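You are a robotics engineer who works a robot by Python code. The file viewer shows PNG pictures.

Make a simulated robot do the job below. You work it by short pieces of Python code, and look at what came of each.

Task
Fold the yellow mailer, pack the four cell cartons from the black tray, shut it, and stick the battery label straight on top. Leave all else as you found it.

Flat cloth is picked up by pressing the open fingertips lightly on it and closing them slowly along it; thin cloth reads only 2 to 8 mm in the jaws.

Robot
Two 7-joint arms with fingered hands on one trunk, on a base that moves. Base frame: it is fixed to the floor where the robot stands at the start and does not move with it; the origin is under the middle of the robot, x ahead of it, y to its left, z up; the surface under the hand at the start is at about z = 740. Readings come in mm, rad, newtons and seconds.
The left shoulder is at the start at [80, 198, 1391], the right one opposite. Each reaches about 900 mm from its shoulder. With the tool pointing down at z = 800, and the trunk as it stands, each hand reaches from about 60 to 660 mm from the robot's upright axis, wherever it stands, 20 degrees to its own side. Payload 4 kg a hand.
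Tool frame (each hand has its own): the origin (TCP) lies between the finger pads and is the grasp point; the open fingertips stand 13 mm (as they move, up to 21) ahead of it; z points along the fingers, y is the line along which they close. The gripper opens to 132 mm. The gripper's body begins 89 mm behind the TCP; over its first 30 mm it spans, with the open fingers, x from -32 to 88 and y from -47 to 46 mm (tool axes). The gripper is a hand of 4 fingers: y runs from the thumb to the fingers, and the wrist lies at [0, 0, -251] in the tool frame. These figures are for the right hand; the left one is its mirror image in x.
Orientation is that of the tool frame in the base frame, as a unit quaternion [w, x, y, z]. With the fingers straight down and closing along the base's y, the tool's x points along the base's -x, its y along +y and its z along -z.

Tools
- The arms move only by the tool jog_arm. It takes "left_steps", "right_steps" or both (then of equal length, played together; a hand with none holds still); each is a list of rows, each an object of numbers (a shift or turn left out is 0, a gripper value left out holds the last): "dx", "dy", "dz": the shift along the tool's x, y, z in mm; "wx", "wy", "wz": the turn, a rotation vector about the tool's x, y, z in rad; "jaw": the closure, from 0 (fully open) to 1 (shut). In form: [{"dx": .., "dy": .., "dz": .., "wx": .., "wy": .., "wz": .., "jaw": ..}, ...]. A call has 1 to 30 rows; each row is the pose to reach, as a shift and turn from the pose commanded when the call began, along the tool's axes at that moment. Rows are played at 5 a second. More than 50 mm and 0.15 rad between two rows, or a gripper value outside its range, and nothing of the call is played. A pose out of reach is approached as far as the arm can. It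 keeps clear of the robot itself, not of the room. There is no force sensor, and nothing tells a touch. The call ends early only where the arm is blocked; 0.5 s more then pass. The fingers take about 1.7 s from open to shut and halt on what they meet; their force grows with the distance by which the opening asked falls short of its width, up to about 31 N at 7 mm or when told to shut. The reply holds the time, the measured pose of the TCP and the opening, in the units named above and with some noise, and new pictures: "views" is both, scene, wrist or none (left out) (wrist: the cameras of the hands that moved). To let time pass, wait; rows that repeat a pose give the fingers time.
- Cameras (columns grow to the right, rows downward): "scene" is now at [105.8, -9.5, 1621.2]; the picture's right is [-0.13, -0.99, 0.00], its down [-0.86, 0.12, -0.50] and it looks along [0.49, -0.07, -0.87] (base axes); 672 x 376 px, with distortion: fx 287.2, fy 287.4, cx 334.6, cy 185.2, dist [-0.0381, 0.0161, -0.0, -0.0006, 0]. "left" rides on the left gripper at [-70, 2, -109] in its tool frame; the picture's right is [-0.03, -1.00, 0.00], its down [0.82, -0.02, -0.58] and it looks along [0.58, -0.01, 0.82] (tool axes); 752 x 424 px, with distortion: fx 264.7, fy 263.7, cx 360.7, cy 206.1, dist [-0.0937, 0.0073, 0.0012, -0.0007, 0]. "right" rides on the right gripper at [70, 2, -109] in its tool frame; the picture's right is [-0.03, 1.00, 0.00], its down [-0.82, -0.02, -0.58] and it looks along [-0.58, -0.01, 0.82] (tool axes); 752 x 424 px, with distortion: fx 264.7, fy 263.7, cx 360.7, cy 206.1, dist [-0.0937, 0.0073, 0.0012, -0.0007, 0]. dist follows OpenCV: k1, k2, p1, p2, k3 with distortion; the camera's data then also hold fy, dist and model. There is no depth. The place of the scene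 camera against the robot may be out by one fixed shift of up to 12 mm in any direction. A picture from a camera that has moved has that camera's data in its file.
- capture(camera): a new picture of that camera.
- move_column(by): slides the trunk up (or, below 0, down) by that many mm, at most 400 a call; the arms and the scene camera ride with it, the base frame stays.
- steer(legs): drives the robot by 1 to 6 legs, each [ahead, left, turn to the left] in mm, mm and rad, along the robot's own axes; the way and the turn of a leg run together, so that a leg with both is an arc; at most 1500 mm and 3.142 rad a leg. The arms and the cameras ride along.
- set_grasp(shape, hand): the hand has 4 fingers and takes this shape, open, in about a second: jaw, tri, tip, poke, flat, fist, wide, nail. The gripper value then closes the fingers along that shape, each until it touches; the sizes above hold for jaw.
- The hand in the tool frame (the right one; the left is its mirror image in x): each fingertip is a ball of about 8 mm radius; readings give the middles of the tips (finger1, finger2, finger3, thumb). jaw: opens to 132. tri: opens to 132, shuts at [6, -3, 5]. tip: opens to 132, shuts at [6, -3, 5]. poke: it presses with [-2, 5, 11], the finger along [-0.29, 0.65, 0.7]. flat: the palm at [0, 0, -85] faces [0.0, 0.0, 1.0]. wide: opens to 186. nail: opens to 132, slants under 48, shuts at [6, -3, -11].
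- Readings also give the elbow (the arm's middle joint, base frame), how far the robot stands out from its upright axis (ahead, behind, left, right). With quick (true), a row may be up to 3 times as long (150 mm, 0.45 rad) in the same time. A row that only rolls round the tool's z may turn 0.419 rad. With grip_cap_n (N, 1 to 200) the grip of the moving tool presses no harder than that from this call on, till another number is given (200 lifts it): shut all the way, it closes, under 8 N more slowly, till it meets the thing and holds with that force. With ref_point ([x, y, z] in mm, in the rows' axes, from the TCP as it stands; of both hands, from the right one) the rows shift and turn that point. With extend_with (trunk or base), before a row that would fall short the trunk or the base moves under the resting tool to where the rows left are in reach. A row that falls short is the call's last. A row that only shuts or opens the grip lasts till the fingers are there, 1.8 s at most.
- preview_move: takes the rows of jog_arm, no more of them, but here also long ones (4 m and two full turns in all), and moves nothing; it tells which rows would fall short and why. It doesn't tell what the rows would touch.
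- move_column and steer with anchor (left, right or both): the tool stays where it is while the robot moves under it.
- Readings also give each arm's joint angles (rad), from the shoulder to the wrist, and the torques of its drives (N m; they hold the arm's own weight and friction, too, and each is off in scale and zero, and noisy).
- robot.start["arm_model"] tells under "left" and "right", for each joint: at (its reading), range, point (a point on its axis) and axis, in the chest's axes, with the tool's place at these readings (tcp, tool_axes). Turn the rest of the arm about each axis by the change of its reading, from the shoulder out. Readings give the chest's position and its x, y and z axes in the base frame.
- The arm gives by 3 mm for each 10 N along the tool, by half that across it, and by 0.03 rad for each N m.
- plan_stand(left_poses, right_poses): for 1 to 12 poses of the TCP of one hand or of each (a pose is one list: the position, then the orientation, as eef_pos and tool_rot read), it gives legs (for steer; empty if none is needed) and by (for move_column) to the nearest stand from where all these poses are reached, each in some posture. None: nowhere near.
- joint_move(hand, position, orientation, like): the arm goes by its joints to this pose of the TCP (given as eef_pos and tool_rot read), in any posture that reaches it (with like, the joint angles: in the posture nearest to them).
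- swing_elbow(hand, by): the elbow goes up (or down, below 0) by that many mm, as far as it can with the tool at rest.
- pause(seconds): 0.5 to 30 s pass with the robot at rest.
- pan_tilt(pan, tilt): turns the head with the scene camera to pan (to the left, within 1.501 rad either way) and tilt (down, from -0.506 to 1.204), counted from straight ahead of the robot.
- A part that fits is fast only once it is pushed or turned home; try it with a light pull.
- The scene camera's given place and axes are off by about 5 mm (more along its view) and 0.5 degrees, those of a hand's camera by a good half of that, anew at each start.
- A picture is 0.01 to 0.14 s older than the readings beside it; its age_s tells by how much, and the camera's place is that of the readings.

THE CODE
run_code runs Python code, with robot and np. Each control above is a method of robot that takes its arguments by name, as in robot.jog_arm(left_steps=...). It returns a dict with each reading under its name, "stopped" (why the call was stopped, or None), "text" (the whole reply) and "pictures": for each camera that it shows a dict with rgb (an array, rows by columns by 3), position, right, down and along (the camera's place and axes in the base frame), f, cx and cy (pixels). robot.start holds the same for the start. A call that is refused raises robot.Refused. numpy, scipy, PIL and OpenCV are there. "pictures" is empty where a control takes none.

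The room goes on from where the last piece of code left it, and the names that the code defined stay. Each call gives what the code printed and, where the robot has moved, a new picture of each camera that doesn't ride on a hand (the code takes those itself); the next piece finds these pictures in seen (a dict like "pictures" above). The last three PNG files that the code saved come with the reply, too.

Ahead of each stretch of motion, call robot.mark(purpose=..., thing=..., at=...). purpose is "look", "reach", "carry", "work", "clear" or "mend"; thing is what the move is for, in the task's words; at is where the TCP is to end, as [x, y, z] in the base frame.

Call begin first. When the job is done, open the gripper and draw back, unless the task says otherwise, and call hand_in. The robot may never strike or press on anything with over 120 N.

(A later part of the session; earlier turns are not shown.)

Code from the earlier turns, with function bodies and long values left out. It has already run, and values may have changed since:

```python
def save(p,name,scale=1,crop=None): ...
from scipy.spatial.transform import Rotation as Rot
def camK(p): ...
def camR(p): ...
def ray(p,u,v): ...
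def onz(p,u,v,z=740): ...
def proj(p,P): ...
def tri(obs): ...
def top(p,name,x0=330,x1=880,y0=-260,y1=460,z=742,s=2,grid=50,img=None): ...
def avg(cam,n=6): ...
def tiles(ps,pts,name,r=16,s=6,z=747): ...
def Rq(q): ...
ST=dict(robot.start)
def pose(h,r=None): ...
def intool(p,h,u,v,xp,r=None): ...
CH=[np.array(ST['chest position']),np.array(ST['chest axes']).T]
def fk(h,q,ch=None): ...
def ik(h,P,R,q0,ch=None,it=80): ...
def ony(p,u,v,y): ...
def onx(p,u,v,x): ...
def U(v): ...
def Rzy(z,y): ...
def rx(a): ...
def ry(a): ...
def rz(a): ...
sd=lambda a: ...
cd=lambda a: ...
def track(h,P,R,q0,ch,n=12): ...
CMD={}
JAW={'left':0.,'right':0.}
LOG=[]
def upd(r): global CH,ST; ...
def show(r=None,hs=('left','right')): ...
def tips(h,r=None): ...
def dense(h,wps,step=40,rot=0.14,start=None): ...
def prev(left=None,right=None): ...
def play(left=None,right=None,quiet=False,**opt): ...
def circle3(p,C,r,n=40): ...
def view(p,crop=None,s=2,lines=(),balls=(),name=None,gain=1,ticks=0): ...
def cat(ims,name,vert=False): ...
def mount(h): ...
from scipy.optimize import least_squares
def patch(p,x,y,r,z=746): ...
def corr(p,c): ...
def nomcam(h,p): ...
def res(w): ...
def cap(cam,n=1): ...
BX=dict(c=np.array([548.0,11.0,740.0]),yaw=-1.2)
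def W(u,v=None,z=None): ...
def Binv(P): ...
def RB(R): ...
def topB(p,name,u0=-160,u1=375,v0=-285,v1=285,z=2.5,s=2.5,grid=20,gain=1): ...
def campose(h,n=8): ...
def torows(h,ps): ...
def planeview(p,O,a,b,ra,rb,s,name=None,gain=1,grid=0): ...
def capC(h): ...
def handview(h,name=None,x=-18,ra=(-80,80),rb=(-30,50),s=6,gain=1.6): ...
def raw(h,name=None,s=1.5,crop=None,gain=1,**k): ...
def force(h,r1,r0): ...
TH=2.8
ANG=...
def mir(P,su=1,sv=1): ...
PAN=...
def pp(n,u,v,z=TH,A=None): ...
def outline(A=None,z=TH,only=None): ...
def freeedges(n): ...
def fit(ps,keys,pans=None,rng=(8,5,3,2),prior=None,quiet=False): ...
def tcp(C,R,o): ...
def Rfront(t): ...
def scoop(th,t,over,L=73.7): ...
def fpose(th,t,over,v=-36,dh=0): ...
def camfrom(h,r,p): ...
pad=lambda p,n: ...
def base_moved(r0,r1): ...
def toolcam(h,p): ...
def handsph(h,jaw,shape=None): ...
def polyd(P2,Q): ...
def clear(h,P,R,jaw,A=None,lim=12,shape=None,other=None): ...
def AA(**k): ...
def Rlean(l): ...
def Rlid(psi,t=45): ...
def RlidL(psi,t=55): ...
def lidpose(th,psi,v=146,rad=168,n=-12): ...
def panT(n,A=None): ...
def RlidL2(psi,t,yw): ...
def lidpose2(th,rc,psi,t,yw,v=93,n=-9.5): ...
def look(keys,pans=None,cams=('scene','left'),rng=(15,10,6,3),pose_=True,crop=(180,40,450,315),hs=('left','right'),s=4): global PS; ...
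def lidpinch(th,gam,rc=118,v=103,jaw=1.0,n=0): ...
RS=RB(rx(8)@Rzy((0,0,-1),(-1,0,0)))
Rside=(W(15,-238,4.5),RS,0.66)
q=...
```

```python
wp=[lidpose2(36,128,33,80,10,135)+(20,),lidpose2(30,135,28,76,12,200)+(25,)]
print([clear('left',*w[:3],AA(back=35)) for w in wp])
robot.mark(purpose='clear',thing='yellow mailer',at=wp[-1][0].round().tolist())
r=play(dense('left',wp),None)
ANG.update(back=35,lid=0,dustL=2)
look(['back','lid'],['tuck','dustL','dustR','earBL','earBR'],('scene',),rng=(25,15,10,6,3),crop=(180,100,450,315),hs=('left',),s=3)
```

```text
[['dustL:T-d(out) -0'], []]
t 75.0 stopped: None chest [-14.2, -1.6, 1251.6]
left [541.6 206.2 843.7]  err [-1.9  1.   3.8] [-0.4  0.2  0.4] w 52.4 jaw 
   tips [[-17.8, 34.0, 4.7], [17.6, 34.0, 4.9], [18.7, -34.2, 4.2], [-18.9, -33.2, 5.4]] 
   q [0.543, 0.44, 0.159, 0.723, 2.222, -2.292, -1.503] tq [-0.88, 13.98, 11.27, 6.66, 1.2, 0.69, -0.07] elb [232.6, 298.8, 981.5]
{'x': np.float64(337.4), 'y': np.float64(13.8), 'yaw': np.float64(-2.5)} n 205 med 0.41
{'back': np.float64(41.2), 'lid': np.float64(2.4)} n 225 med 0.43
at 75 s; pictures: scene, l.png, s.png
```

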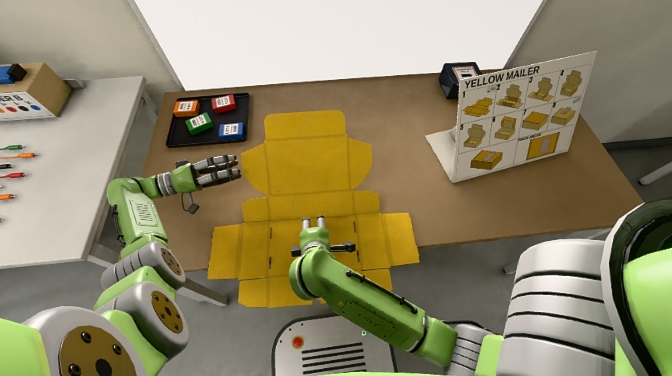

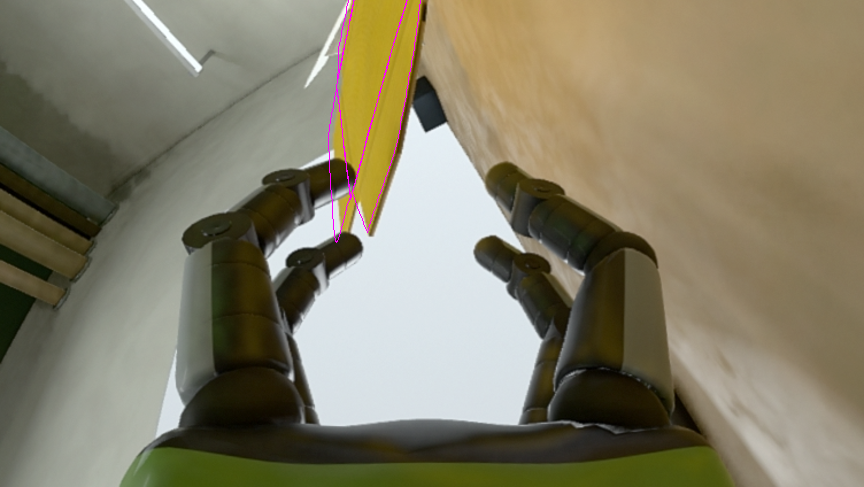

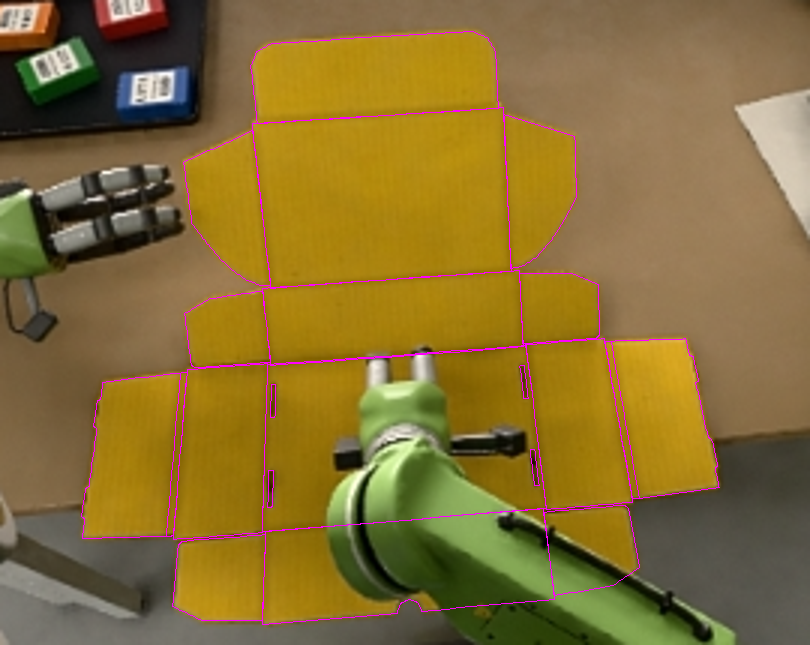

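```python
ANG.update(back=42,lid=1.5)
oS=(-18,0,5)
def lidpush(th,rc,psi,t,yw,v=92,n=-9.5):
    C=W(76+rc*cd(th)-n*sd(th),v,1.4+rc*sd(th)+n*cd(th));R=RlidL2(psi,t,yw);return tcp(C,R,oS),R,1.0
seqQ=[(38,130,-45,88,-2,195),(39,128,-45,88,-2,95),(55,126,-32,86,-3,92),(75,126,-13,80,-3,92),(95,126,5,72,-4,92),(115,126,18,70,-5,92),(135,120,25,72,-4,92),(152,108,25,72,0,90),(165,95,20,68,0,88),(172,85,15,62,0,85)]
RS=RB(rx(4)@Rzy((0,0,-1),(-1,0,0)))
Rside=(W(18,-246,15.8),RS,0.4)
for dz in (0,-90):
    ch=[CH[0]+[0,0,dz],CH[1]];q=np.array(ST['left_joint angles']);print(dz)
    for s in seqQ:
        P,R,j=lidpush(*s);q,e,ea=track('left',P,R,q,ch)
        print(s[0],q.round(2),round(e,1),round(ea,2),Binv(fk('left',q,ch)[2][3]).round(),Binv(fk('left',q,ch)[2][5]).round(),clear('left',P,R,j,AA(back=max(42,s[0]),lid=0,dustL=0),lim=6) if dz else '')
    q,e,ea=track('right',Rside[0],Rside[1],ST['right_joint angles'],ch);print('R',q.round(2),e,[clear('right',*Rside,AA(back=b),lim=15) for b in (110,130,150)])
```

```text
0
38 [ 0.48  0.97 -0.3   0.31  2.29 -2.64 -0.39] 66.8 0.07 [-46. 307. 310.] [157. 425. 112.] 
39 [ 0.31  0.98 -0.29  0.19  2.19 -2.39 -0.62] 44.5 0.03 [-25. 266. 312.] [175. 340.  91.] 
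55 [ 0.31  0.97 -0.27  0.24  2.21 -2.43 -0.77] 6.7 0.01 [-25. 266. 312.] [186. 345. 103.] 
75 [ 0.32  1.21 -0.42  0.06  2.03 -2.37 -1.26] 26.2 0.07 [ -1. 277. 359.] [191. 351. 130.] 
95 [ 0.33  1.22 -0.42  0.06  1.92 -2.35 -1.59] 71.9 0.19 [ -1. 283. 362.] [192. 360. 135.] 
115 [ 0.38  1.15 -0.42  0.06  1.9  -2.35 -1.89] 101.1 0.27 [-17. 292. 342.] [158. 372. 102.] 
135 [ 0.45  1.04 -0.42  0.06  1.91 -2.35 -2.12] 103.5 0.27 [-44. 300. 311.] [100. 378.  51.] 
152 [ 0.51  0.95 -0.42  0.06  1.88 -2.27 -2.24] 94.3 0.25 [-67. 302. 287.] [ 52. 376.  14.] 
165 [ 0.49  0.94 -0.42  0.06  1.77 -2.14 -2.24] 90.0 0.25 [-67. 299. 285.] [ 51. 369.  10.] 
172 [ 0.45  0.96 -0.42  0.06  1.66 -2.01 -2.2 ] 94.9 0.26 [-58. 292. 291.] [ 68. 361.  19.] 
R [ 0.19 -0.59  0.82  1.62  2.33  2.37 -1.01] 0.005568379241742617 [['inR:F+d(in) -1', 'inR:T+d(in) -1', 'table:T+d 2'], ['inR:F+d(in) -1', 'inR:T+d(in) -1', 'table:T+d 2'], ['inR:F+d(in) -1', 'inR:T+d(in) -1', 'table:T+d 2']]
-90
38 [ 0.47  0.93 -0.12  0.35  2.64 -2.83  0.06] 24.7 0.04 [-38. 310. 231.] [191. 441.  75.] ['table:wristhousing -1']
39 [ 0.31  0.68 -0.01  0.61  2.48 -2.56 -0.06] 0.1 0.0 [-58. 253. 182.] [207. 350.  62.] ['lid:F-m(out) 5', 'dustL:F-p(out) 4', 'table:wristhousing -0']
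55 [ 0.31  0.48  0.14  0.87  2.63 -2.68  0.02] 0.0 0.0 [-90. 241. 157.] [192. 346.  98.] ['lid:F-m(out) -1', 'lid:T-d(out) 1', 'dustL:F-p(out) -2', 'dustL:T-m(out) 1']
75 [ 0.33  0.27  0.3   1.18  2.75 -2.83  0.05] 0.0 0.0 [-127.  231.  139.] [158. 343. 157.] ['lid:F-m(out) -1', 'lid:T-d(out) 0', 'dustL:F-p(out) -1', 'dustL:T-m(out) 1']
95 [ 0.35 -0.25  1.15  0.88  2.58 -2.83 -0.32] 0.0 0.0 [-179.  214.  182.] [102. 334. 210.] ['lid:F-m(out) -0', 'lid:T-d(out) 0', 'dustL:F-m(out) 0', 'dustL:T-m(out) 1', 'dustL:body(out) 2']
115 [ 0.41 -0.52  1.26  1.07  2.56 -2.83 -0.54] 0.1 0.0 [-232.  195.  177.] [ 41. 330. 215.] ['lid:F-d(out) 1', 'lid:T-d(out) -1', 'dustL:F-m(out) 5', 'dustL:T-m(out) -0']
135 [ 0.48 -0.67  1.24  1.16  2.57 -2.83 -0.75] 0.0 0.0 [-268.  178.  168.] [ -4. 334. 180.] ['lid:F-d(out) 3', 'lid:T-d(out) -3', 'dustL:T-p(out) -5']
152 [ 0.53 -0.69  1.1   1.24  2.46 -2.72 -0.91] 0.0 0.0 [-289.  165.  152.] [-32. 334. 140.] ['lid:F-d(out) 5', 'lid:T-d(out) -8', 'dustL:T-m(in) -9']
165 [ 0.5  -0.67  1.03  1.28  2.29 -2.62 -0.94] 0.0 0.0 [-291.  165.  146.] [-29. 326. 132.] ['back:T-m(in) 5', 'lid:T-d(out) -8', 'dustL:T-m(in) -9']
172 [ 0.45 -0.66  1.01  1.33  2.12 -2.53 -0.92] 0.0 0.0 [-291.  165.  144.] [-21. 311. 144.] ['base:T-m(in) 1', 'back:T-m(out) -1', 'lid:T-m(out) -8', 'dustL:T-m(out) -9', 'earBL:T-m(out) 1', 'sideL:T-p(in) 1', 'table:T-m 4']
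R [ 0.19 -0.79  1.27  1.52  2.07  2.7  -1.25] 0.009051724347954487 [['inR:F+d(in) -1', 'inR:T+d(in) -1', 'table:T+d 2'], ['inR:F+d(in) -1', 'inR:T+d(in) -1', 'table:T+d 2'], ['inR:F+d(in) -1', 'inR:T+d(in) -1', 'table:T+d 2']]
at 75 s; pictures: none, as the robot has not moved
```

```python
seqQ=[(36,132,-40,88,12,200),(38,130,-40,88,12,125),(55,128,-32,86,6,104),(75,126,-13,80,-2,92),(95,126,5,72,-3,92),(115,126,18,70,-4,92),(135,120,25,72,-3,92,-12),(152,108,25,72,0,90,-17),(165,97,20,68,0,88,-17),(173,88,15,62,0,85,-17)]
ch=[CH[0]+[0,0,-90],CH[1]];q=np.array(ST['left_joint angles'])
for s in seqQ:
    P,R,j=lidpush(*s);q,e,ea=track('left',P,R,q,ch)
    print(s[0],q.round(2),round(e,1),round(ea,2),Binv(fk('left',q,ch)[2][5]).round(),clear('left',P,R,j,AA(back=max(42,s[0]),lid=0,dustL=0),lim=6))
P,R,j=lidpush(*seqQ[0]);up=np.array([0,0,90.])
Lp=dense('left',[(P+up,R,1.0)])
Rp=dense('right',[(CMD['right'][0]+[0,0,35],None,None,18),(Rside[0]+[0,0,22]+up,RS,0.4,36)])
print([clear('left',*p) for p in Lp],[clear('right',*p) for p in Rp[2:]]);prev(Lp,Rp)
```

```text
36 [ 0.52  0.54  0.38  0.42  2.3  -2.52 -0.19] 0.0 0.0 [167. 454. 101.] []
38 [ 0.39  0.27  0.55  0.65  2.24 -2.35 -0.17] 0.1 0.0 [163. 379. 104.] ['dustL:F-p(out) -7']
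55 [ 0.36  0.17  0.65  0.71  2.4  -2.48 -0.13] 0.0 0.0 [159. 360. 121.] ['lid:F-d(out) -1', 'lid:T-d(out) 0', 'dustL:F-p(out) -10', 'dustL:T-m(out) -4']
75 [ 0.33  0.07  0.78  0.8   2.62 -2.75 -0.14] 0.0 0.0 [154. 344. 158.] ['lid:F-m(out) -1', 'lid:T-d(out) 0', 'dustL:F-p(out) -2', 'dustL:T-m(out) 0']
95 [ 0.36 -0.22  1.02  1.02  2.61 -2.83 -0.26] 0.0 0.0 [ 98. 334. 209.] ['lid:F-m(out) -0', 'lid:T-d(out) 0', 'dustL:F-p(out) -0', 'dustL:T-m(out) 0', 'dustL:body(out) 1']
115 [ 0.42 -0.49  1.15  1.18  2.58 -2.83 -0.5 ] 0.1 0.0 [ 37. 331. 214.] ['lid:F-d(out) 1', 'lid:T-d(out) -1', 'dustL:F-m(out) 4', 'dustL:T-m(out) -1']
135 [ 0.49 -0.62  1.12  1.27  2.59 -2.83 -0.69] 0.0 0.0 [ -6. 334. 180.] ['lid:F-d(out) 5', 'lid:T-d(out) -1', 'dustL:T-p(out) -3']
152 [ 0.53 -0.64  1.01  1.33  2.5  -2.74 -0.84] 0.0 0.0 [-29. 334. 147.] ['lid:T-m(out) -1', 'dustL:T-p(out) -5']
165 [ 0.5  -0.63  0.96  1.36  2.35 -2.67 -0.86] 0.0 0.0 [-29. 326. 139.] ['lid:T-m(out) -3', 'dustL:T-m(out) -5']
173 [ 0.45 -0.62  0.93  1.42  2.18 -2.58 -0.83] 0.0 0.0 [-23. 311. 150.] ['back:T-m(out) 3', 'lid:T-m(out) -3', 'dustL:T-m(out) -3', 'earBL:T-m(out) 6']
[[], [], [], [], [], [], [], [], []] [[], [], [], [], [], [], [], []]
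right hand would fall short: row 10 (row 10: the arm would meet the robot's body; short by 23.0 mm and 0.052 rad; the last pose is in reach with the trunk moved by 50.0 mm; with extend_with the robot looks for a place from which the rows are in reach)
left fingertips at the last pose, as now bent (base frame): [[556.0, 205.0, 931.0], [583.0, 212.0, 908.0], [538.0, 216.0, 856.0], [511.0, 209.0, 880.0]]
right fingertips at the last pose, as now bent (base frame): [[339.0, -251.0, 879.0], [341.0, -215.0, 881.0], [350.0, -215.0, 881.0], [348.0, -252.0, 880.0]]
at 75 s; pictures: scene
```

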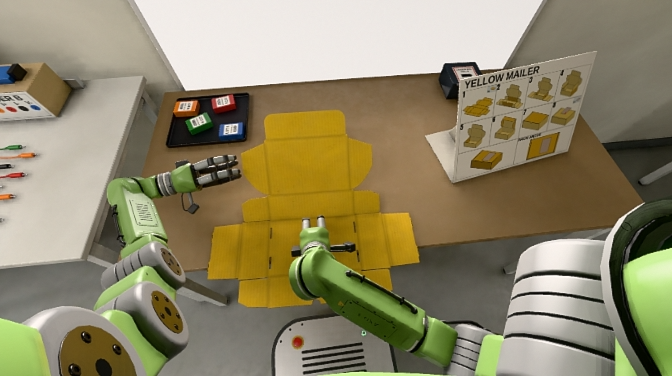

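```python
seqQ[0]=(36,130,-38,86,16,200);seqQ[1]=(38,128,-38,86,15,128)
ch=[CH[0]+[0,0,-55],CH[1]];q=np.array(ST['left_joint angles'])
for s in seqQ:
    P,R,j=lidpush(*s);q,e,ea=track('left',P,R,q,ch)
    print(s[0],q.round(2),round(e,1),round(ea,2),Binv(fk('left',q,ch)[2][5]).round(),clear('left',P,R,j,AA(back=max(42,s[0]),lid=0,dustL=0),lim=6))
P,R,j=lidpush(*seqQ[0]);up=np.array([0,0,55.])
Lp=dense('left',[(P+up,R,1.0)])
Rp=dense('right',[(CMD['right'][0]+[0,0,35],None,None,18),(Rside[0]+[0,0,16]+up,RS,0.4,36)])
print([clear('left',*p) for p in Lp],[clear('right',*p) for p in Rp[2:]]);prev(Lp,Rp)
```

```text
36 [ 0.52  0.52  0.32  0.48  2.16 -2.41 -0.35] 0.0 0.0 [156. 451. 117.] []
38 [ 0.4   0.29  0.46  0.67  2.14 -2.28 -0.3 ] 0.0 0.0 [155. 380. 117.] ['dustL:F-p(out) -10', 'dustL:T-m(out) 5']
55 [ 0.36  0.24  0.52  0.67  2.35 -2.45 -0.25] 0.0 0.0 [159. 360. 121.] ['lid:F-d(out) -1', 'lid:T-d(out) 0', 'dustL:F-p(out) -10', 'dustL:T-m(out) -4']
75 [ 0.33  0.12  0.66  0.78  2.54 -2.71 -0.27] 0.0 0.0 [154. 344. 158.] ['lid:F-m(out) -1', 'lid:T-d(out) 0', 'dustL:F-p(out) -2', 'dustL:T-m(out) 0']
95 [ 0.36 -0.15  0.83  1.1   2.54 -2.79 -0.36] 0.0 0.0 [ 98. 334. 210.] ['lid:F-m(out) -0', 'lid:T-d(out) 0', 'dustL:F-p(out) -0', 'dustL:T-m(out) 0', 'dustL:body(out) 1']
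115 [ 0.42 -0.36  0.85  1.34  2.56 -2.82 -0.53] 0.0 0.0 [ 37. 331. 214.] ['lid:F-d(out) 1', 'lid:T-d(out) -1', 'dustL:F-m(out) 4', 'dustL:T-m(out) -1']
135 [ 0.49 -0.46  0.78  1.43  2.58 -2.82 -0.72] 0.0 0.0 [ -6. 334. 180.] ['lid:F-d(out) 5', 'lid:T-d(out) -1', 'dustL:T-p(out) -3']
152 [ 0.53 -0.47  0.68  1.47  2.47 -2.72 -0.88] 0.0 0.0 [-29. 334. 147.] ['lid:T-m(out) -1', 'dustL:T-p(out) -5']
165 [ 0.5  -0.46  0.63  1.49  2.32 -2.64 -0.9 ] 0.0 0.0 [-29. 326. 139.] ['lid:T-m(out) -3', 'dustL:T-m(out) -5']
173 [ 0.45 -0.46  0.61  1.55  2.14 -2.55 -0.89] 0.0 0.0 [-23. 311. 150.] ['back:T-m(out) 3', 'lid:T-m(out) -3', 'dustL:T-m(out) -3', 'earBL:T-m(out) 6']
[[], [], [], [], [], [], [], [], []] [[], [], [], [], [], [], []]
every row is in reach
left fingertips at the last pose, as now bent (base frame): [[553.0, 204.0, 895.0], [581.0, 213.0, 874.0], [538.0, 219.0, 820.0], [510.0, 210.0, 843.0]]
right fingertips at the last pose, as now bent (base frame): [[340.0, -251.0, 838.0], [341.0, -215.0, 840.0], [350.0, -215.0, 840.0], [348.0, -252.0, 839.0]]
at 75 s; pictures: scene
```

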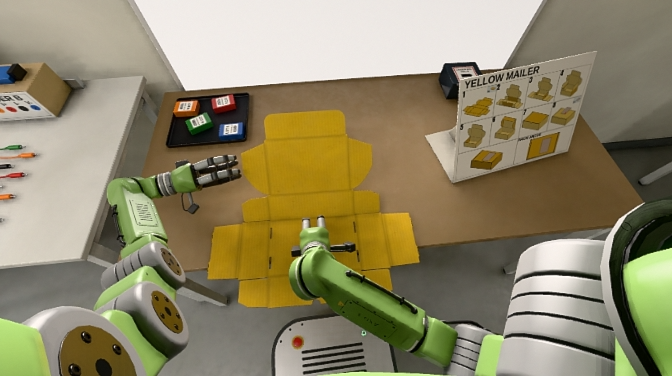

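```python
def column(by):
    r=robot.move_column(by=by);upd(r)
    for h in CMD: CMD[h]=(CMD[h][0]+[0,0,by],CMD[h][1])
    return r
robot.mark(purpose='reach',thing='yellow mailer',at=Rside[0].round().tolist())
r=play(Lp,Rp,quiet=True);column(-55);show()
print(Binv(tips('right')),Binv(tips('left')))
look([],crop=(160,80,470,330),s=3)
```

```text
STOPPED time_s: 78.7
left_eef_pos: [545.4, 216.2, 857.9]
left_tool_rot: [0.604, 0.72, 0.302, -0.159]
left_gripper_width: 0.1
left_shape: jaw
left_fingertips: [[-18.0, 6.3, 4.0], [18.1, 4.9, 5.2], [17.2, -4.8, 5.3], [-17.3, -3.1, 4.0]]
left_joint angles: [0.529, 0.459, 0.403, 0.492, 2.183, -2.426, -0.302]
left_joint torques: [-0.86, 15.33, 11.77, 5.99, 1.23, 0.62, -0.03]
left_elbow: [259.3, 312.8, 1016.3]
right_eef_pos: [341.8, -231.8, 826.6]
right_tool_rot: [0.025, -0.693, 0.721, 0.022]
right_gripper_width: 79.3
right_shape: nail
right_fingertips: [[18.3, 47.8, 5.3], [-18.1, 46.8, 4.8], [-18.1, -46.7, 6.0], [18.9, -48.0, 4.6]]
right_joint angles: [0.192, -0.719, 1.103, 1.632, 2.053, 2.716, -1.278]
right_joint torques: [0.84, 2.0, 7.44, 8.27, 0.24, 0.06, 0.01]
right_elbow: [54.6, -195.6, 978.0]
left joints allow a turn about the tool's z of: [2.793, -3.491]
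right joints allow a turn about the tool's z of: [4.363, 0.0]
trunk travel left (down, up): [-658.0, 182.0]
robot x, y, heading: [-16.6, 1.6, 0.002]
stands out: [608.0, 275.0, 516.0, 336.0]
chest position: [-11.6, -0.8, 1247.6]
chest axes: [[1.0, 0.0042, -0.0019], [-0.0042, 1.0, -0.0006], [0.0019, 0.0006, 1.0]]
head pan, tilt: [-0.133, 1.049]
stopped in row 9 (right hand): the arm was blocked (arm near the robot's body); the commanded pose is now the measured one
t 80.0 stopped: None chest [-12.4, 0.2, 1195.5]
left [544.7 217.7 803.4]  err [-1.2  3.1  2.8] [-0.4  0.1  0.6] w 0.1 jaw 
   tips [[-18.0, 6.3, 4.0], [18.1, 4.9, 5.2], [17.2, -4.8, 5.3], [-17.3, -3.1, 4.0]] 
   q [0.531, 0.469, 0.382, 0.503, 2.183, -2.426, -0.304] tq [-0.43, 15.41, 12.01, 6.12, 1.13, 0.72, -0.08] elb [262.0, 312.0, 960.4]
right [ 342.1 -231.   772.8]  err [-2.4  1.7  1. ] [-0.2 -0.3  0.2] w 79.3 nail 
   tips [[18.3, 47.8, 5.3], [-18.1, 46.8, 4.8], [-18.1, -46.7, 6.0], [18.9, -48.0, 4.6]] 
   q [0.192, -0.717, 1.096, 1.635, 2.058, 2.712, -1.274] tq [1.59, 2.54, 7.31, 7.93, 0.31, 0.01, 0.06] elb [52.8, -195.2, 925.6]
[[ -32.183 -262.504   26.02 ]
 [ -31.352 -226.215   28.946]
 [  62.152 -225.742   28.286]
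 [  63.614 -262.747   27.229]] [[189.316 203.565  78.108]
 [215.863 212.576  55.289]
 [209.08  212.769  48.298]
 [183.91  204.285  70.419]]
{'x': np.float64(336.0), 'y': np.float64(13.9), 'yaw': np.float64(-2.5)} n 226 med 0.39
at 80 s; pictures: scene, l.png, s.png
```

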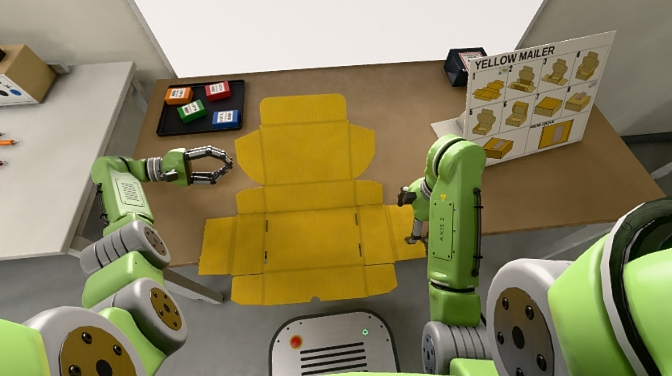

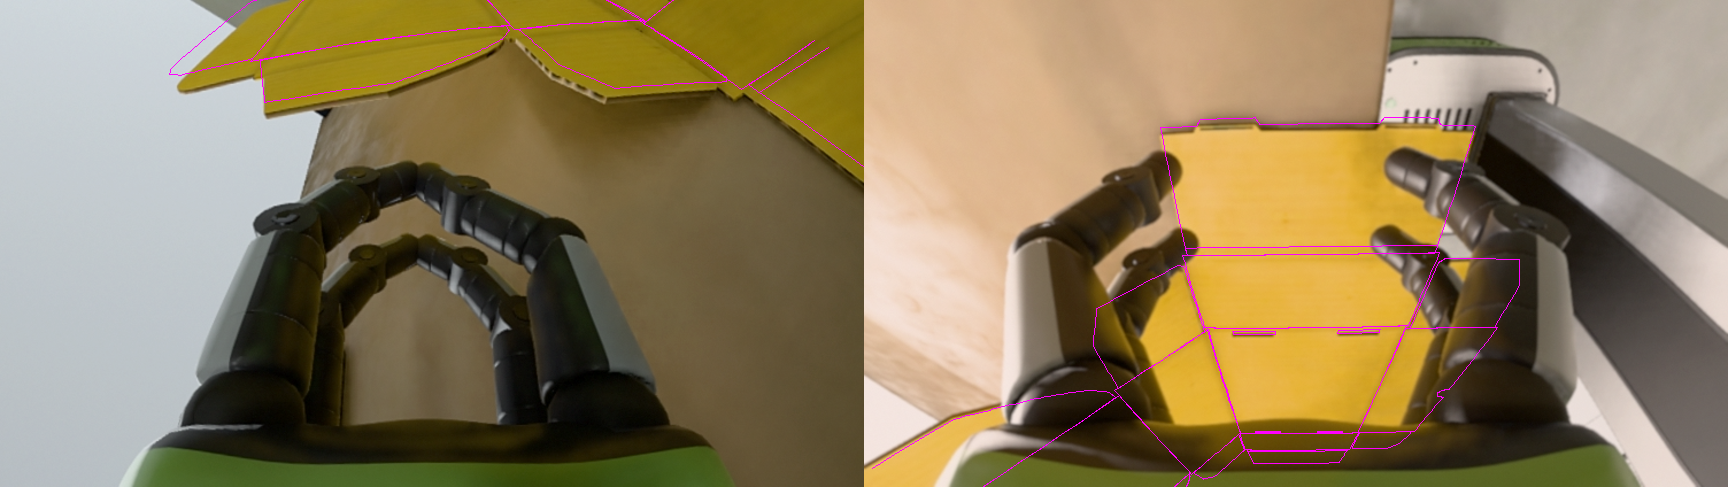

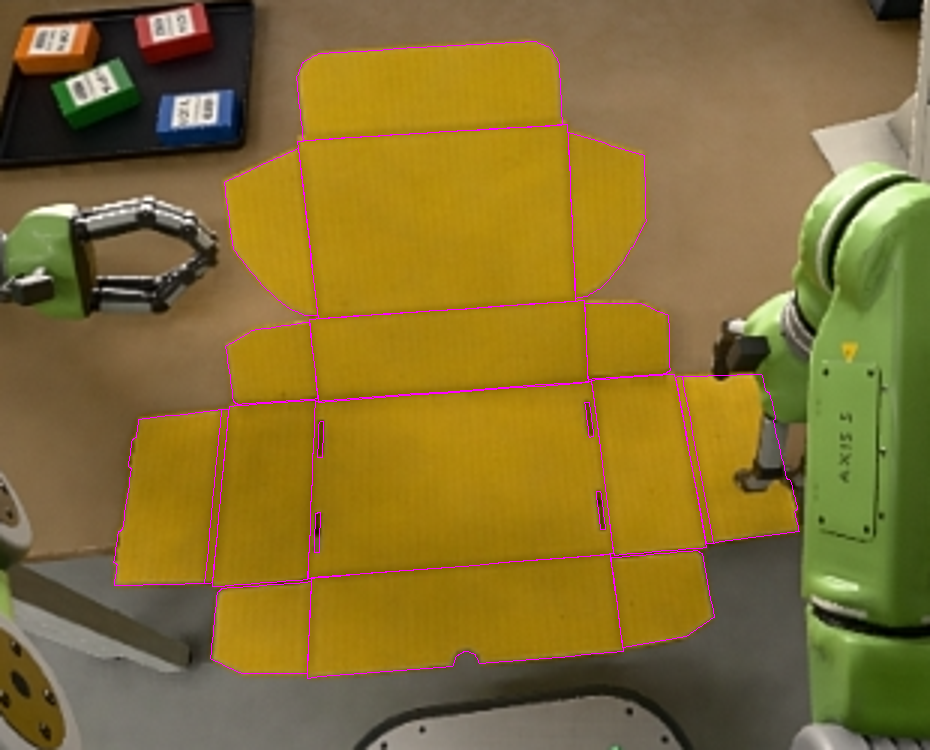

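```python
def play(left=None,right=None,quiet=False,**opt):
    n=max(len(left or []),len(right or []));d={}
    for h,ps in (('left',left),('right',right)):
        if ps: d[h]=ps+[ps[-1]]*(n-len(ps))
    k=int(np.ceil(n/30));m=int(np.ceil(n/k))
    for i in range(0,n,m):
        r=robot.jog_arm(**{h+'_steps':torows(h,ps[i:i+m]) for h,ps in d.items()},**opt);upd(r)
        for h,ps in d.items():
            P,R,j=ps[i:i+m][-1];CMD[h]=(P.copy(),R.copy());JAW[h]=j
        if r['stopped'] or 'short' in r['text'].split('head pan')[-1]:
            print('STOPPED',r['stopped'],r['text'].split('head pan')[-1]);show(r,list(d))
            for h in d: CMD[h]=pose(h,r)
            raise RuntimeError('stopped')
    if not quiet: show(r,list(d))
    return r
def sync(h,back=2,dz=None):
    CMD[h]=pose(h)
CMD['right']=((pose('right')[0]+np.array(LOG[-2]['right_eef_pos'])-[0,0,54])/2,pose('right')[1])
CMD['left']=(CMD['left'][0]+[-1,1.5,3.3],rz(.4)@rx(-.3)@CMD['left'][1])
BX['c']=np.array([336.7,13.9,740.])
Rp=dense('right',[(W(17,-245,18),RS,None,8),(W(17,-245,4),None,None,5)])
Lp=[(CMD['left'][0],CMD['left'][1],1.0)]+dense('left',[lidpush(*s)+(20,) for s in seqQ[1:6]])
print(len(Lp),len(Rp));prev(Lp,Rp)
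```

```text
17 5
every row is in reach
left fingertips at the last pose, as now bent (base frame): [[371.0, 105.0, 865.0], [405.0, 100.0, 875.0], [408.0, 103.0, 867.0], [374.0, 108.0, 857.0]]
right fingertips at the last pose, as now bent (base frame): [[294.0, -248.0, 738.0], [297.0, -212.0, 740.0], [391.0, -216.0, 739.0], [390.0, -253.0, 738.0]]
at 80 s; pictures: scene
```

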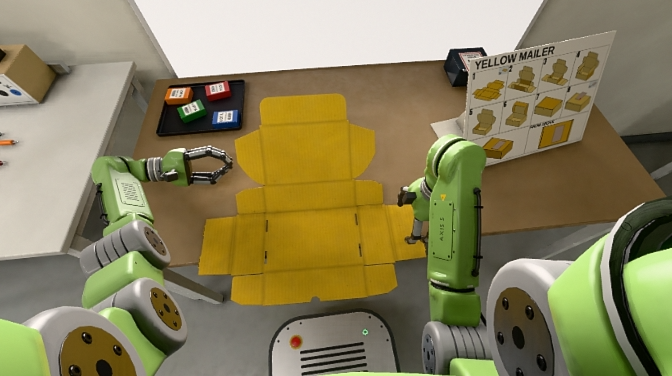

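```python
Rp=dense('right',[(W(19,-245,18),RS,None,8),(W(19,-245,4),None,None,5)])
robot.mark(purpose='work',thing='yellow mailer',at=Lp[-1][0].round().tolist())
r=play(Lp,Rp);print(force('right',r,LOG[-2]))
ANG.update(back=113,lid=8)
look([],crop=(160,130,470,330),s=3)
```

```text
t 83.8 stopped: None chest [-15.1, 1.0, 1197.4]
left [388.3 109.4 867.6]  err [-0.8  2.3  0.7] [-0.2 -0.1  0. ] w 0.1 jaw 
   tips [[-18.0, 6.3, 4.0], [18.1, 4.9, 5.2], [18.0, -4.6, 5.2], [-18.4, -3.0, 4.1]] 
   q [0.424, -0.384, 0.888, 1.325, 2.555, -2.815, -0.538] tq [-1.26, 6.83, 10.36, 6.29, 1.05, 1.08, -0.09] elb [109.7, 219.1, 912.9]
right [ 346.5 -232.6  756.4]  err [ 1.7 -0.9 12.4] [-1.1  1.3  0.2] w 82.4 nail 
   tips [[18.2, 48.9, 5.0], [-18.1, 46.8, 4.8], [-17.7, -52.4, 5.4], [18.9, -48.0, 4.6]] 
   q [0.173, -0.661, 1.054, 1.569, 2.093, 2.642, -1.206] tq [0.53, -1.14, 0.65, -1.0, 0.83, -0.09, 0.02] elb [61.2, -198.3, 923.3]
[-11.185  -3.07   29.558]
{'x': np.float64(305.3), 'y': np.float64(20.2), 'yaw': np.float64(3.3)} n 111 med 1.19
at 84 s; pictures: scene, l.png, s.png
```

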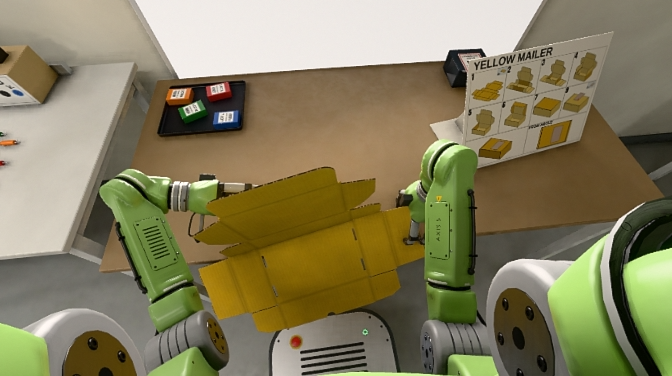

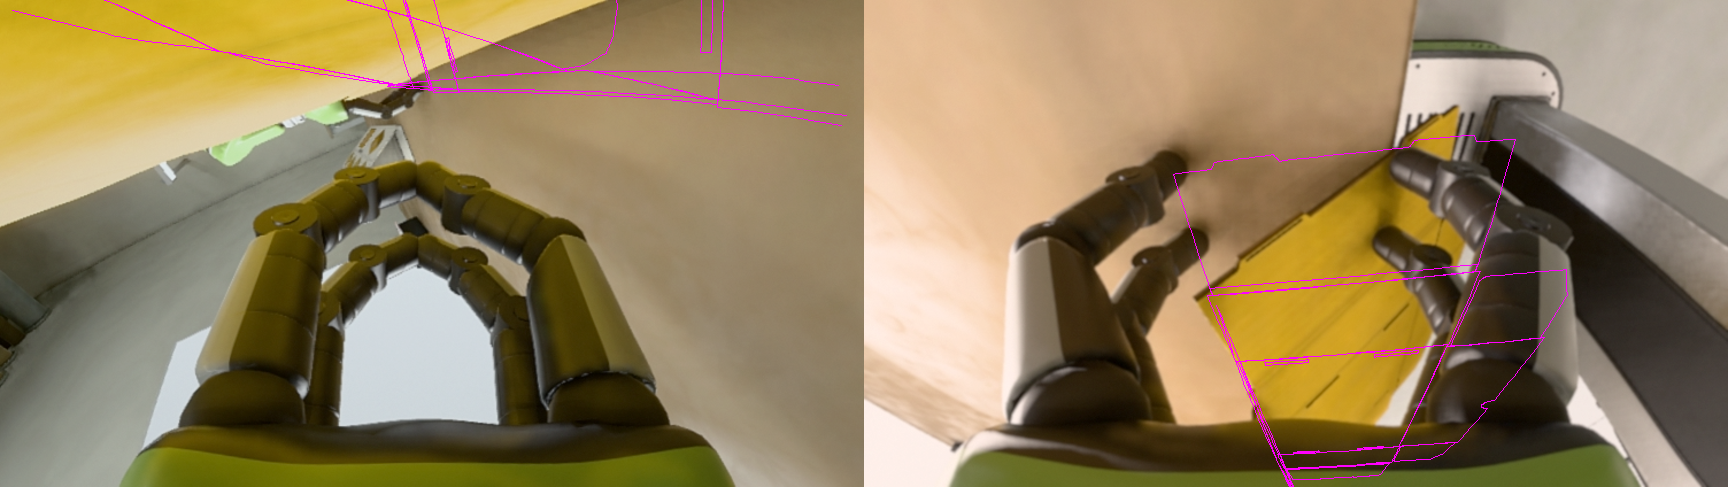

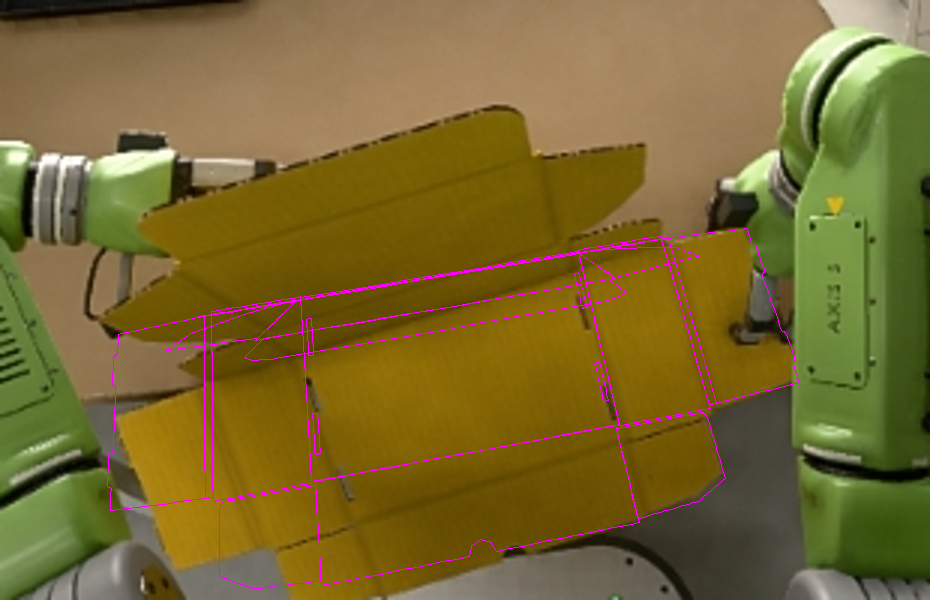

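```python
def panT(n,A=None):
    A=A or ANG
    par,o,ax,_=PAN[n]
    if par is None:
        if not A.get('tilt',0): return np.eye(3),np.zeros(3)
        o=Binv([303.5,0,740]);ax=U([.024,1,0])@rz(BX['yaw']);R=Rot.from_rotvec(-np.radians(A['tilt'])*ax).as_matrix();return R,o-R@o
    R,t=panT(par,A);Ri=Rot.from_rotvec(np.radians(A[n])*np.array([ax[0],ax[1],0.])).as_matrix();o=np.array([o[0],o[1],TH/2])
    return R@Ri,R@(o-Ri@o)+t
pS=PS['scene']
pts={'inL front':((178/3+160,569/3+130),('inL',-70.5,272)),'inL rear':((118/3+160,416/3+130),('inL',70.5,272)),'inR rear':((746/3+160,229/3+130),('inR',70.5,-272)),'inR front':((796/3+160,381/3+130),('inR',-70.5,-272)),
'earFR':((724/3+160,478/3+130),('earFR',-131,-190.5)),'dustR':((645/3+160,145/3+130),('dustR',269,-172.7)),'dustL':((100/3+160,319/3+130),('dustL',269,172.7)),'earBL':((180/3+160,366/3+130),('earBL',131,190.5)),'tuckR':((525/3+160,122/3+130),('tuck',347,-105.5))}
def fitpts(obs,keys):
    def put(w):
        c=BX['c'].copy()
        for k,v in zip(keys,w):
            if k in('x','y','z'): c['xyz'.index(k)]=v
            elif k=='yaw': BX['yaw']=v
            else: ANG[k]=v
        BX['c']=c
    w0=np.array([BX['c']['xyz'.index(k)] if k in('x','y','z') else BX['yaw'] if k=='yaw' else ANG[k] for k in keys],float)
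    def res(w):
        put(w);return np.r_[np.concatenate([proj(p,W(pp(*m)))[0]-uv for p,uv,m in obs]),(w-w0)*.005]
    s=least_squares(res,w0,loss='soft_l1');put(s.x);print(dict(zip(keys,s.x.round(1))),np.abs(s.fun).max().round(1))
ANG.update(back=85,lid=4,tilt=1)
fitpts([(pS,np.array(uv)-.33,m) for uv,m in pts.values()],['x','y','yaw','tilt','back','lid'])
fit([PS['scene'],PS['right']],['x','y','yaw','tilt','back','lid','sideR'],rng=(5,3,2))
cat([view(PS[h],None,1.15,outline(),gain=1.2) for h in ('left','right')],'l.png');view(pS,(160,130,470,350),4,outline(),name='s.png',balls=tips('right'))
print(tips('right'),Binv(tips('right')),clear('left',*pose('left'),1.0))
def com():
    m=0;c=0
    for n in PAN:
        Q=np.array(PAN[n][3],float);x,y=Q.T;cr=x*np.roll(y,-1)-np.roll(x,-1)*y;A=cr.sum()/2;g=np.array([((x+np.roll(x,-1))*cr).sum(),((y+np.roll(y,-1))*cr).sum()])/(6*A)
        m+=abs(A);c=c+abs(A)*pp(n,*g)
    return W(c/m)
print(com())
```

```text
{'x': np.float64(269.5), 'y': np.float64(15.7), 'yaw': np.float64(10.5), 'tilt': np.float64(39.1), 'back': np.float64(50.8), 'lid': np.float64(5.0)} 4.2
{'x': np.float64(272.0), 'y': np.float64(17.0), 'yaw': np.float64(10.6), 'tilt': np.float64(38.6), 'back': np.float64(56.2), 'lid': np.float64(-1.2), 'sideR': np.float64(0.6)} n 401 med 0.44
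[[ 296.795 -248.534  751.601]
 [ 300.405 -212.404  753.535]
 [ 399.47  -216.788  750.712]
 [ 393.571 -253.174  749.813]] [[ -24.631 -265.578   11.601]
 [ -14.413 -230.736   13.535]
 [  82.14  -253.336   10.712]
 [  69.624 -288.008    9.813]] ['dustL:cam(out) -2']
[286.428  27.256 790.701]
at 84 s; pictures: l.png, s.png
```

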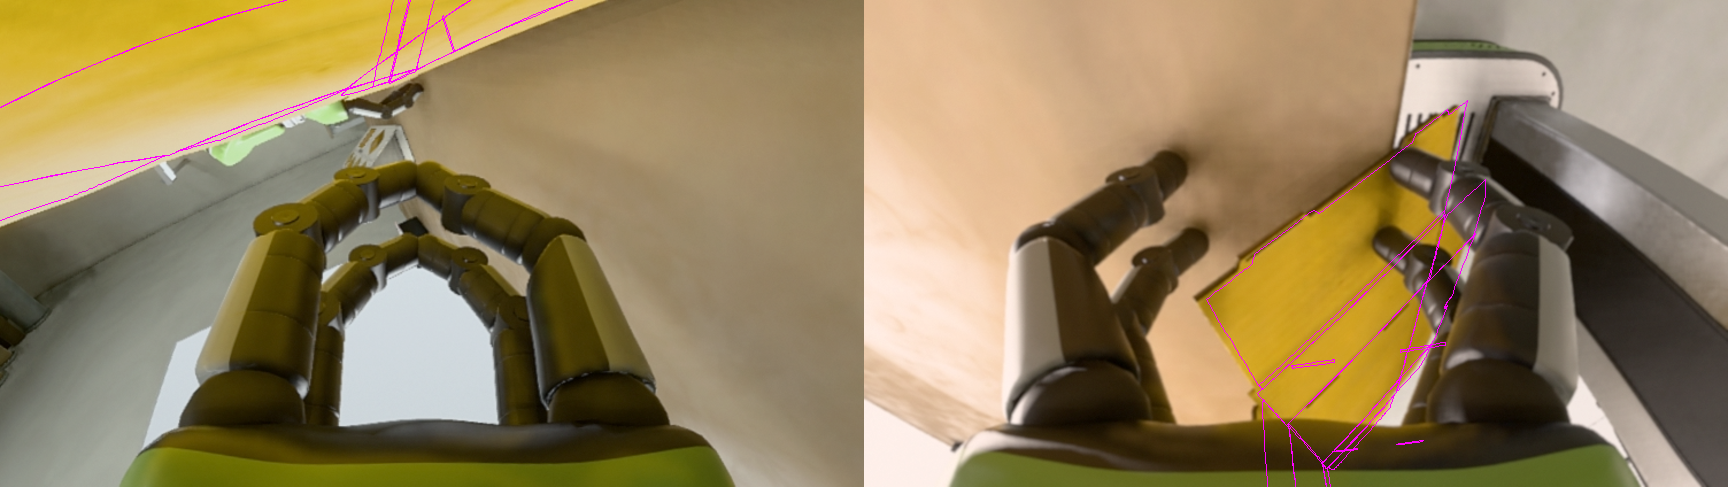

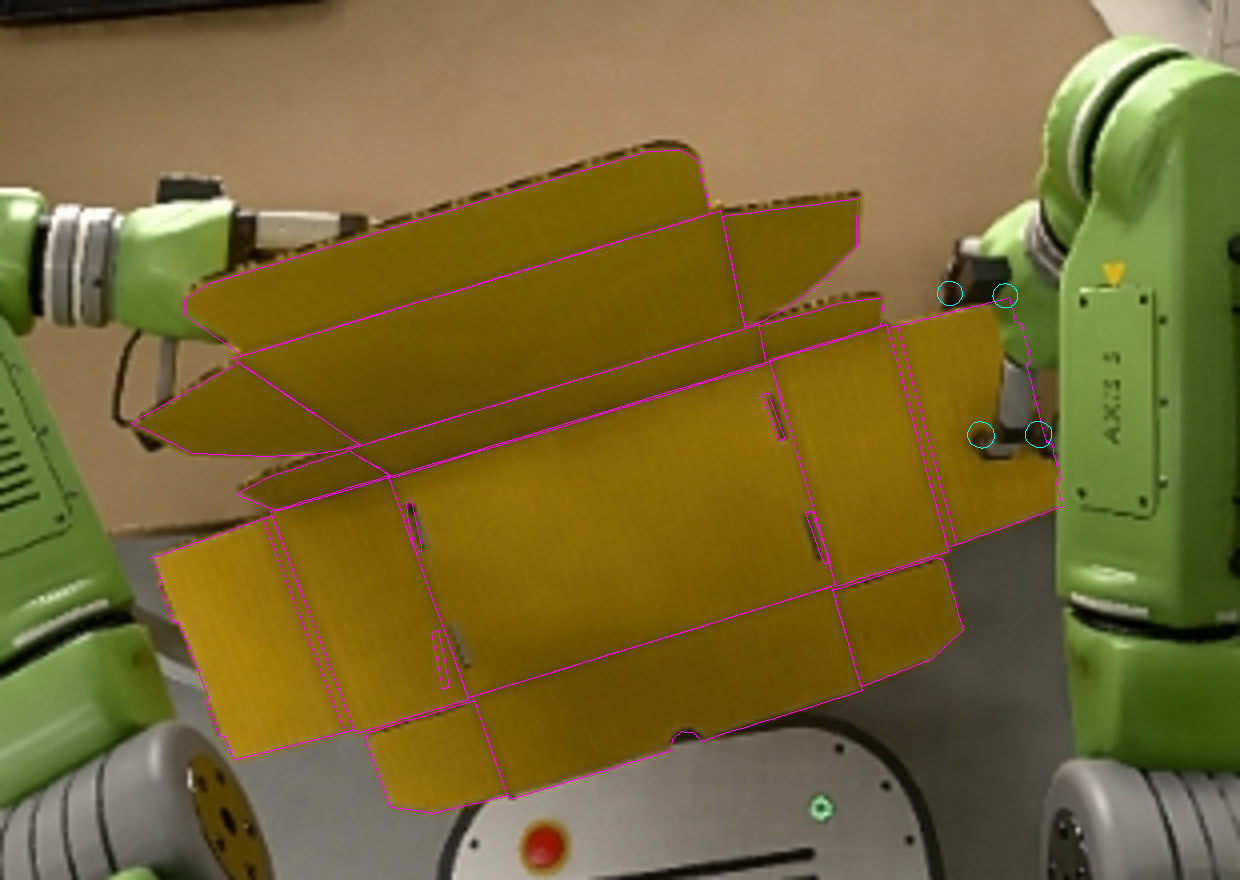

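```python
P,R=CMD['left']
robot.mark(purpose='mend',thing='yellow mailer',at=(P+[70,0,0]).round().tolist())
r=play(dense('left',[(P+[70,0,0],R,None,8)]),None);show(r,('right',))
PS={c:cap(c) for c in ('scene','left','right')}
best=[]
st=(dict(BX),dict(ANG))
for t in (30,22,14,6):
    BX.update(st[0]);ANG.update(st[1]);ANG.update(tilt=t,back=50);fit([PS['scene']],['x','y','yaw','tilt','back'],rng=(15,10,6,4,3))
view(PS['scene'],(160,110,470,350),4,outline(),name='s.png',balls=tips('right'));cat([view(PS[h],None,1.15,outline(),gain=1.2) for h in ('left','right')],'l.png')
```

```text
t 87.4 stopped: None chest [-16.7, 1.1, 1196.9]
left [459.3 109.4 866.9]  err [0.2 2.3 0. ] [-0.1 -0.1 -0.1] w 0.1 jaw 
   tips [[-18.0, 6.3, 4.0], [18.1, 4.9, 5.2], [18.3, -4.0, 5.3], [-18.4, -3.0, 4.1]] 
   q [0.351, -0.077, 0.721, 1.161, 2.354, -2.609, -0.724] tq [-0.89, 9.8, 11.75, 6.99, 1.11, 1.01, 0.0] elb [173.6, 239.0, 917.2]
t 87.4 stopped: None chest [-16.7, 1.1, 1196.9]
right [ 342.2 -232.4  753.8]  err [-2.6 -0.7  9.8] [-0.8 -0.3 -0.3] w 80.9 nail 
   tips [[18.2, 48.9, 5.0], [-18.5, 48.3, 4.5], [-18.1, -48.1, 4.5], [18.2, -47.8, 5.8]] 
   q [0.182, -0.672, 1.004, 1.637, 2.145, 2.59, -1.161] tq [0.73, 2.09, 3.73, 1.36, 0.97, -0.51, -0.07] elb [52.4, -197.1, 918.9]
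{'x': np.float64(245.9), 'y': np.float64(13.2), 'yaw': np.float64(16.0), 'tilt': np.float64(38.3), 'back': np.float64(14.8)} n 230 med 0.42
{'x': np.float64(246.0), 'y': np.float64(13.2), 'yaw': np.float64(16.0), 'tilt': np.float64(38.3), 'back': np.float64(15.2)} n 229 med 0.44
{'x': np.float64(245.9), 'y': np.float64(13.2), 'yaw': np.float64(16.0), 'tilt': np.float64(38.3), 'back': np.float64(15.3)} n 228 med 0.43
{'x': np.float64(246.0), 'y': np.float64(13.2), 'yaw': np.float64(16.0), 'tilt': np.float64(38.3), 'back': np.float64(15.6)} n 230 med 0.45
at 87 s; pictures: scene, s.png, l.png
```

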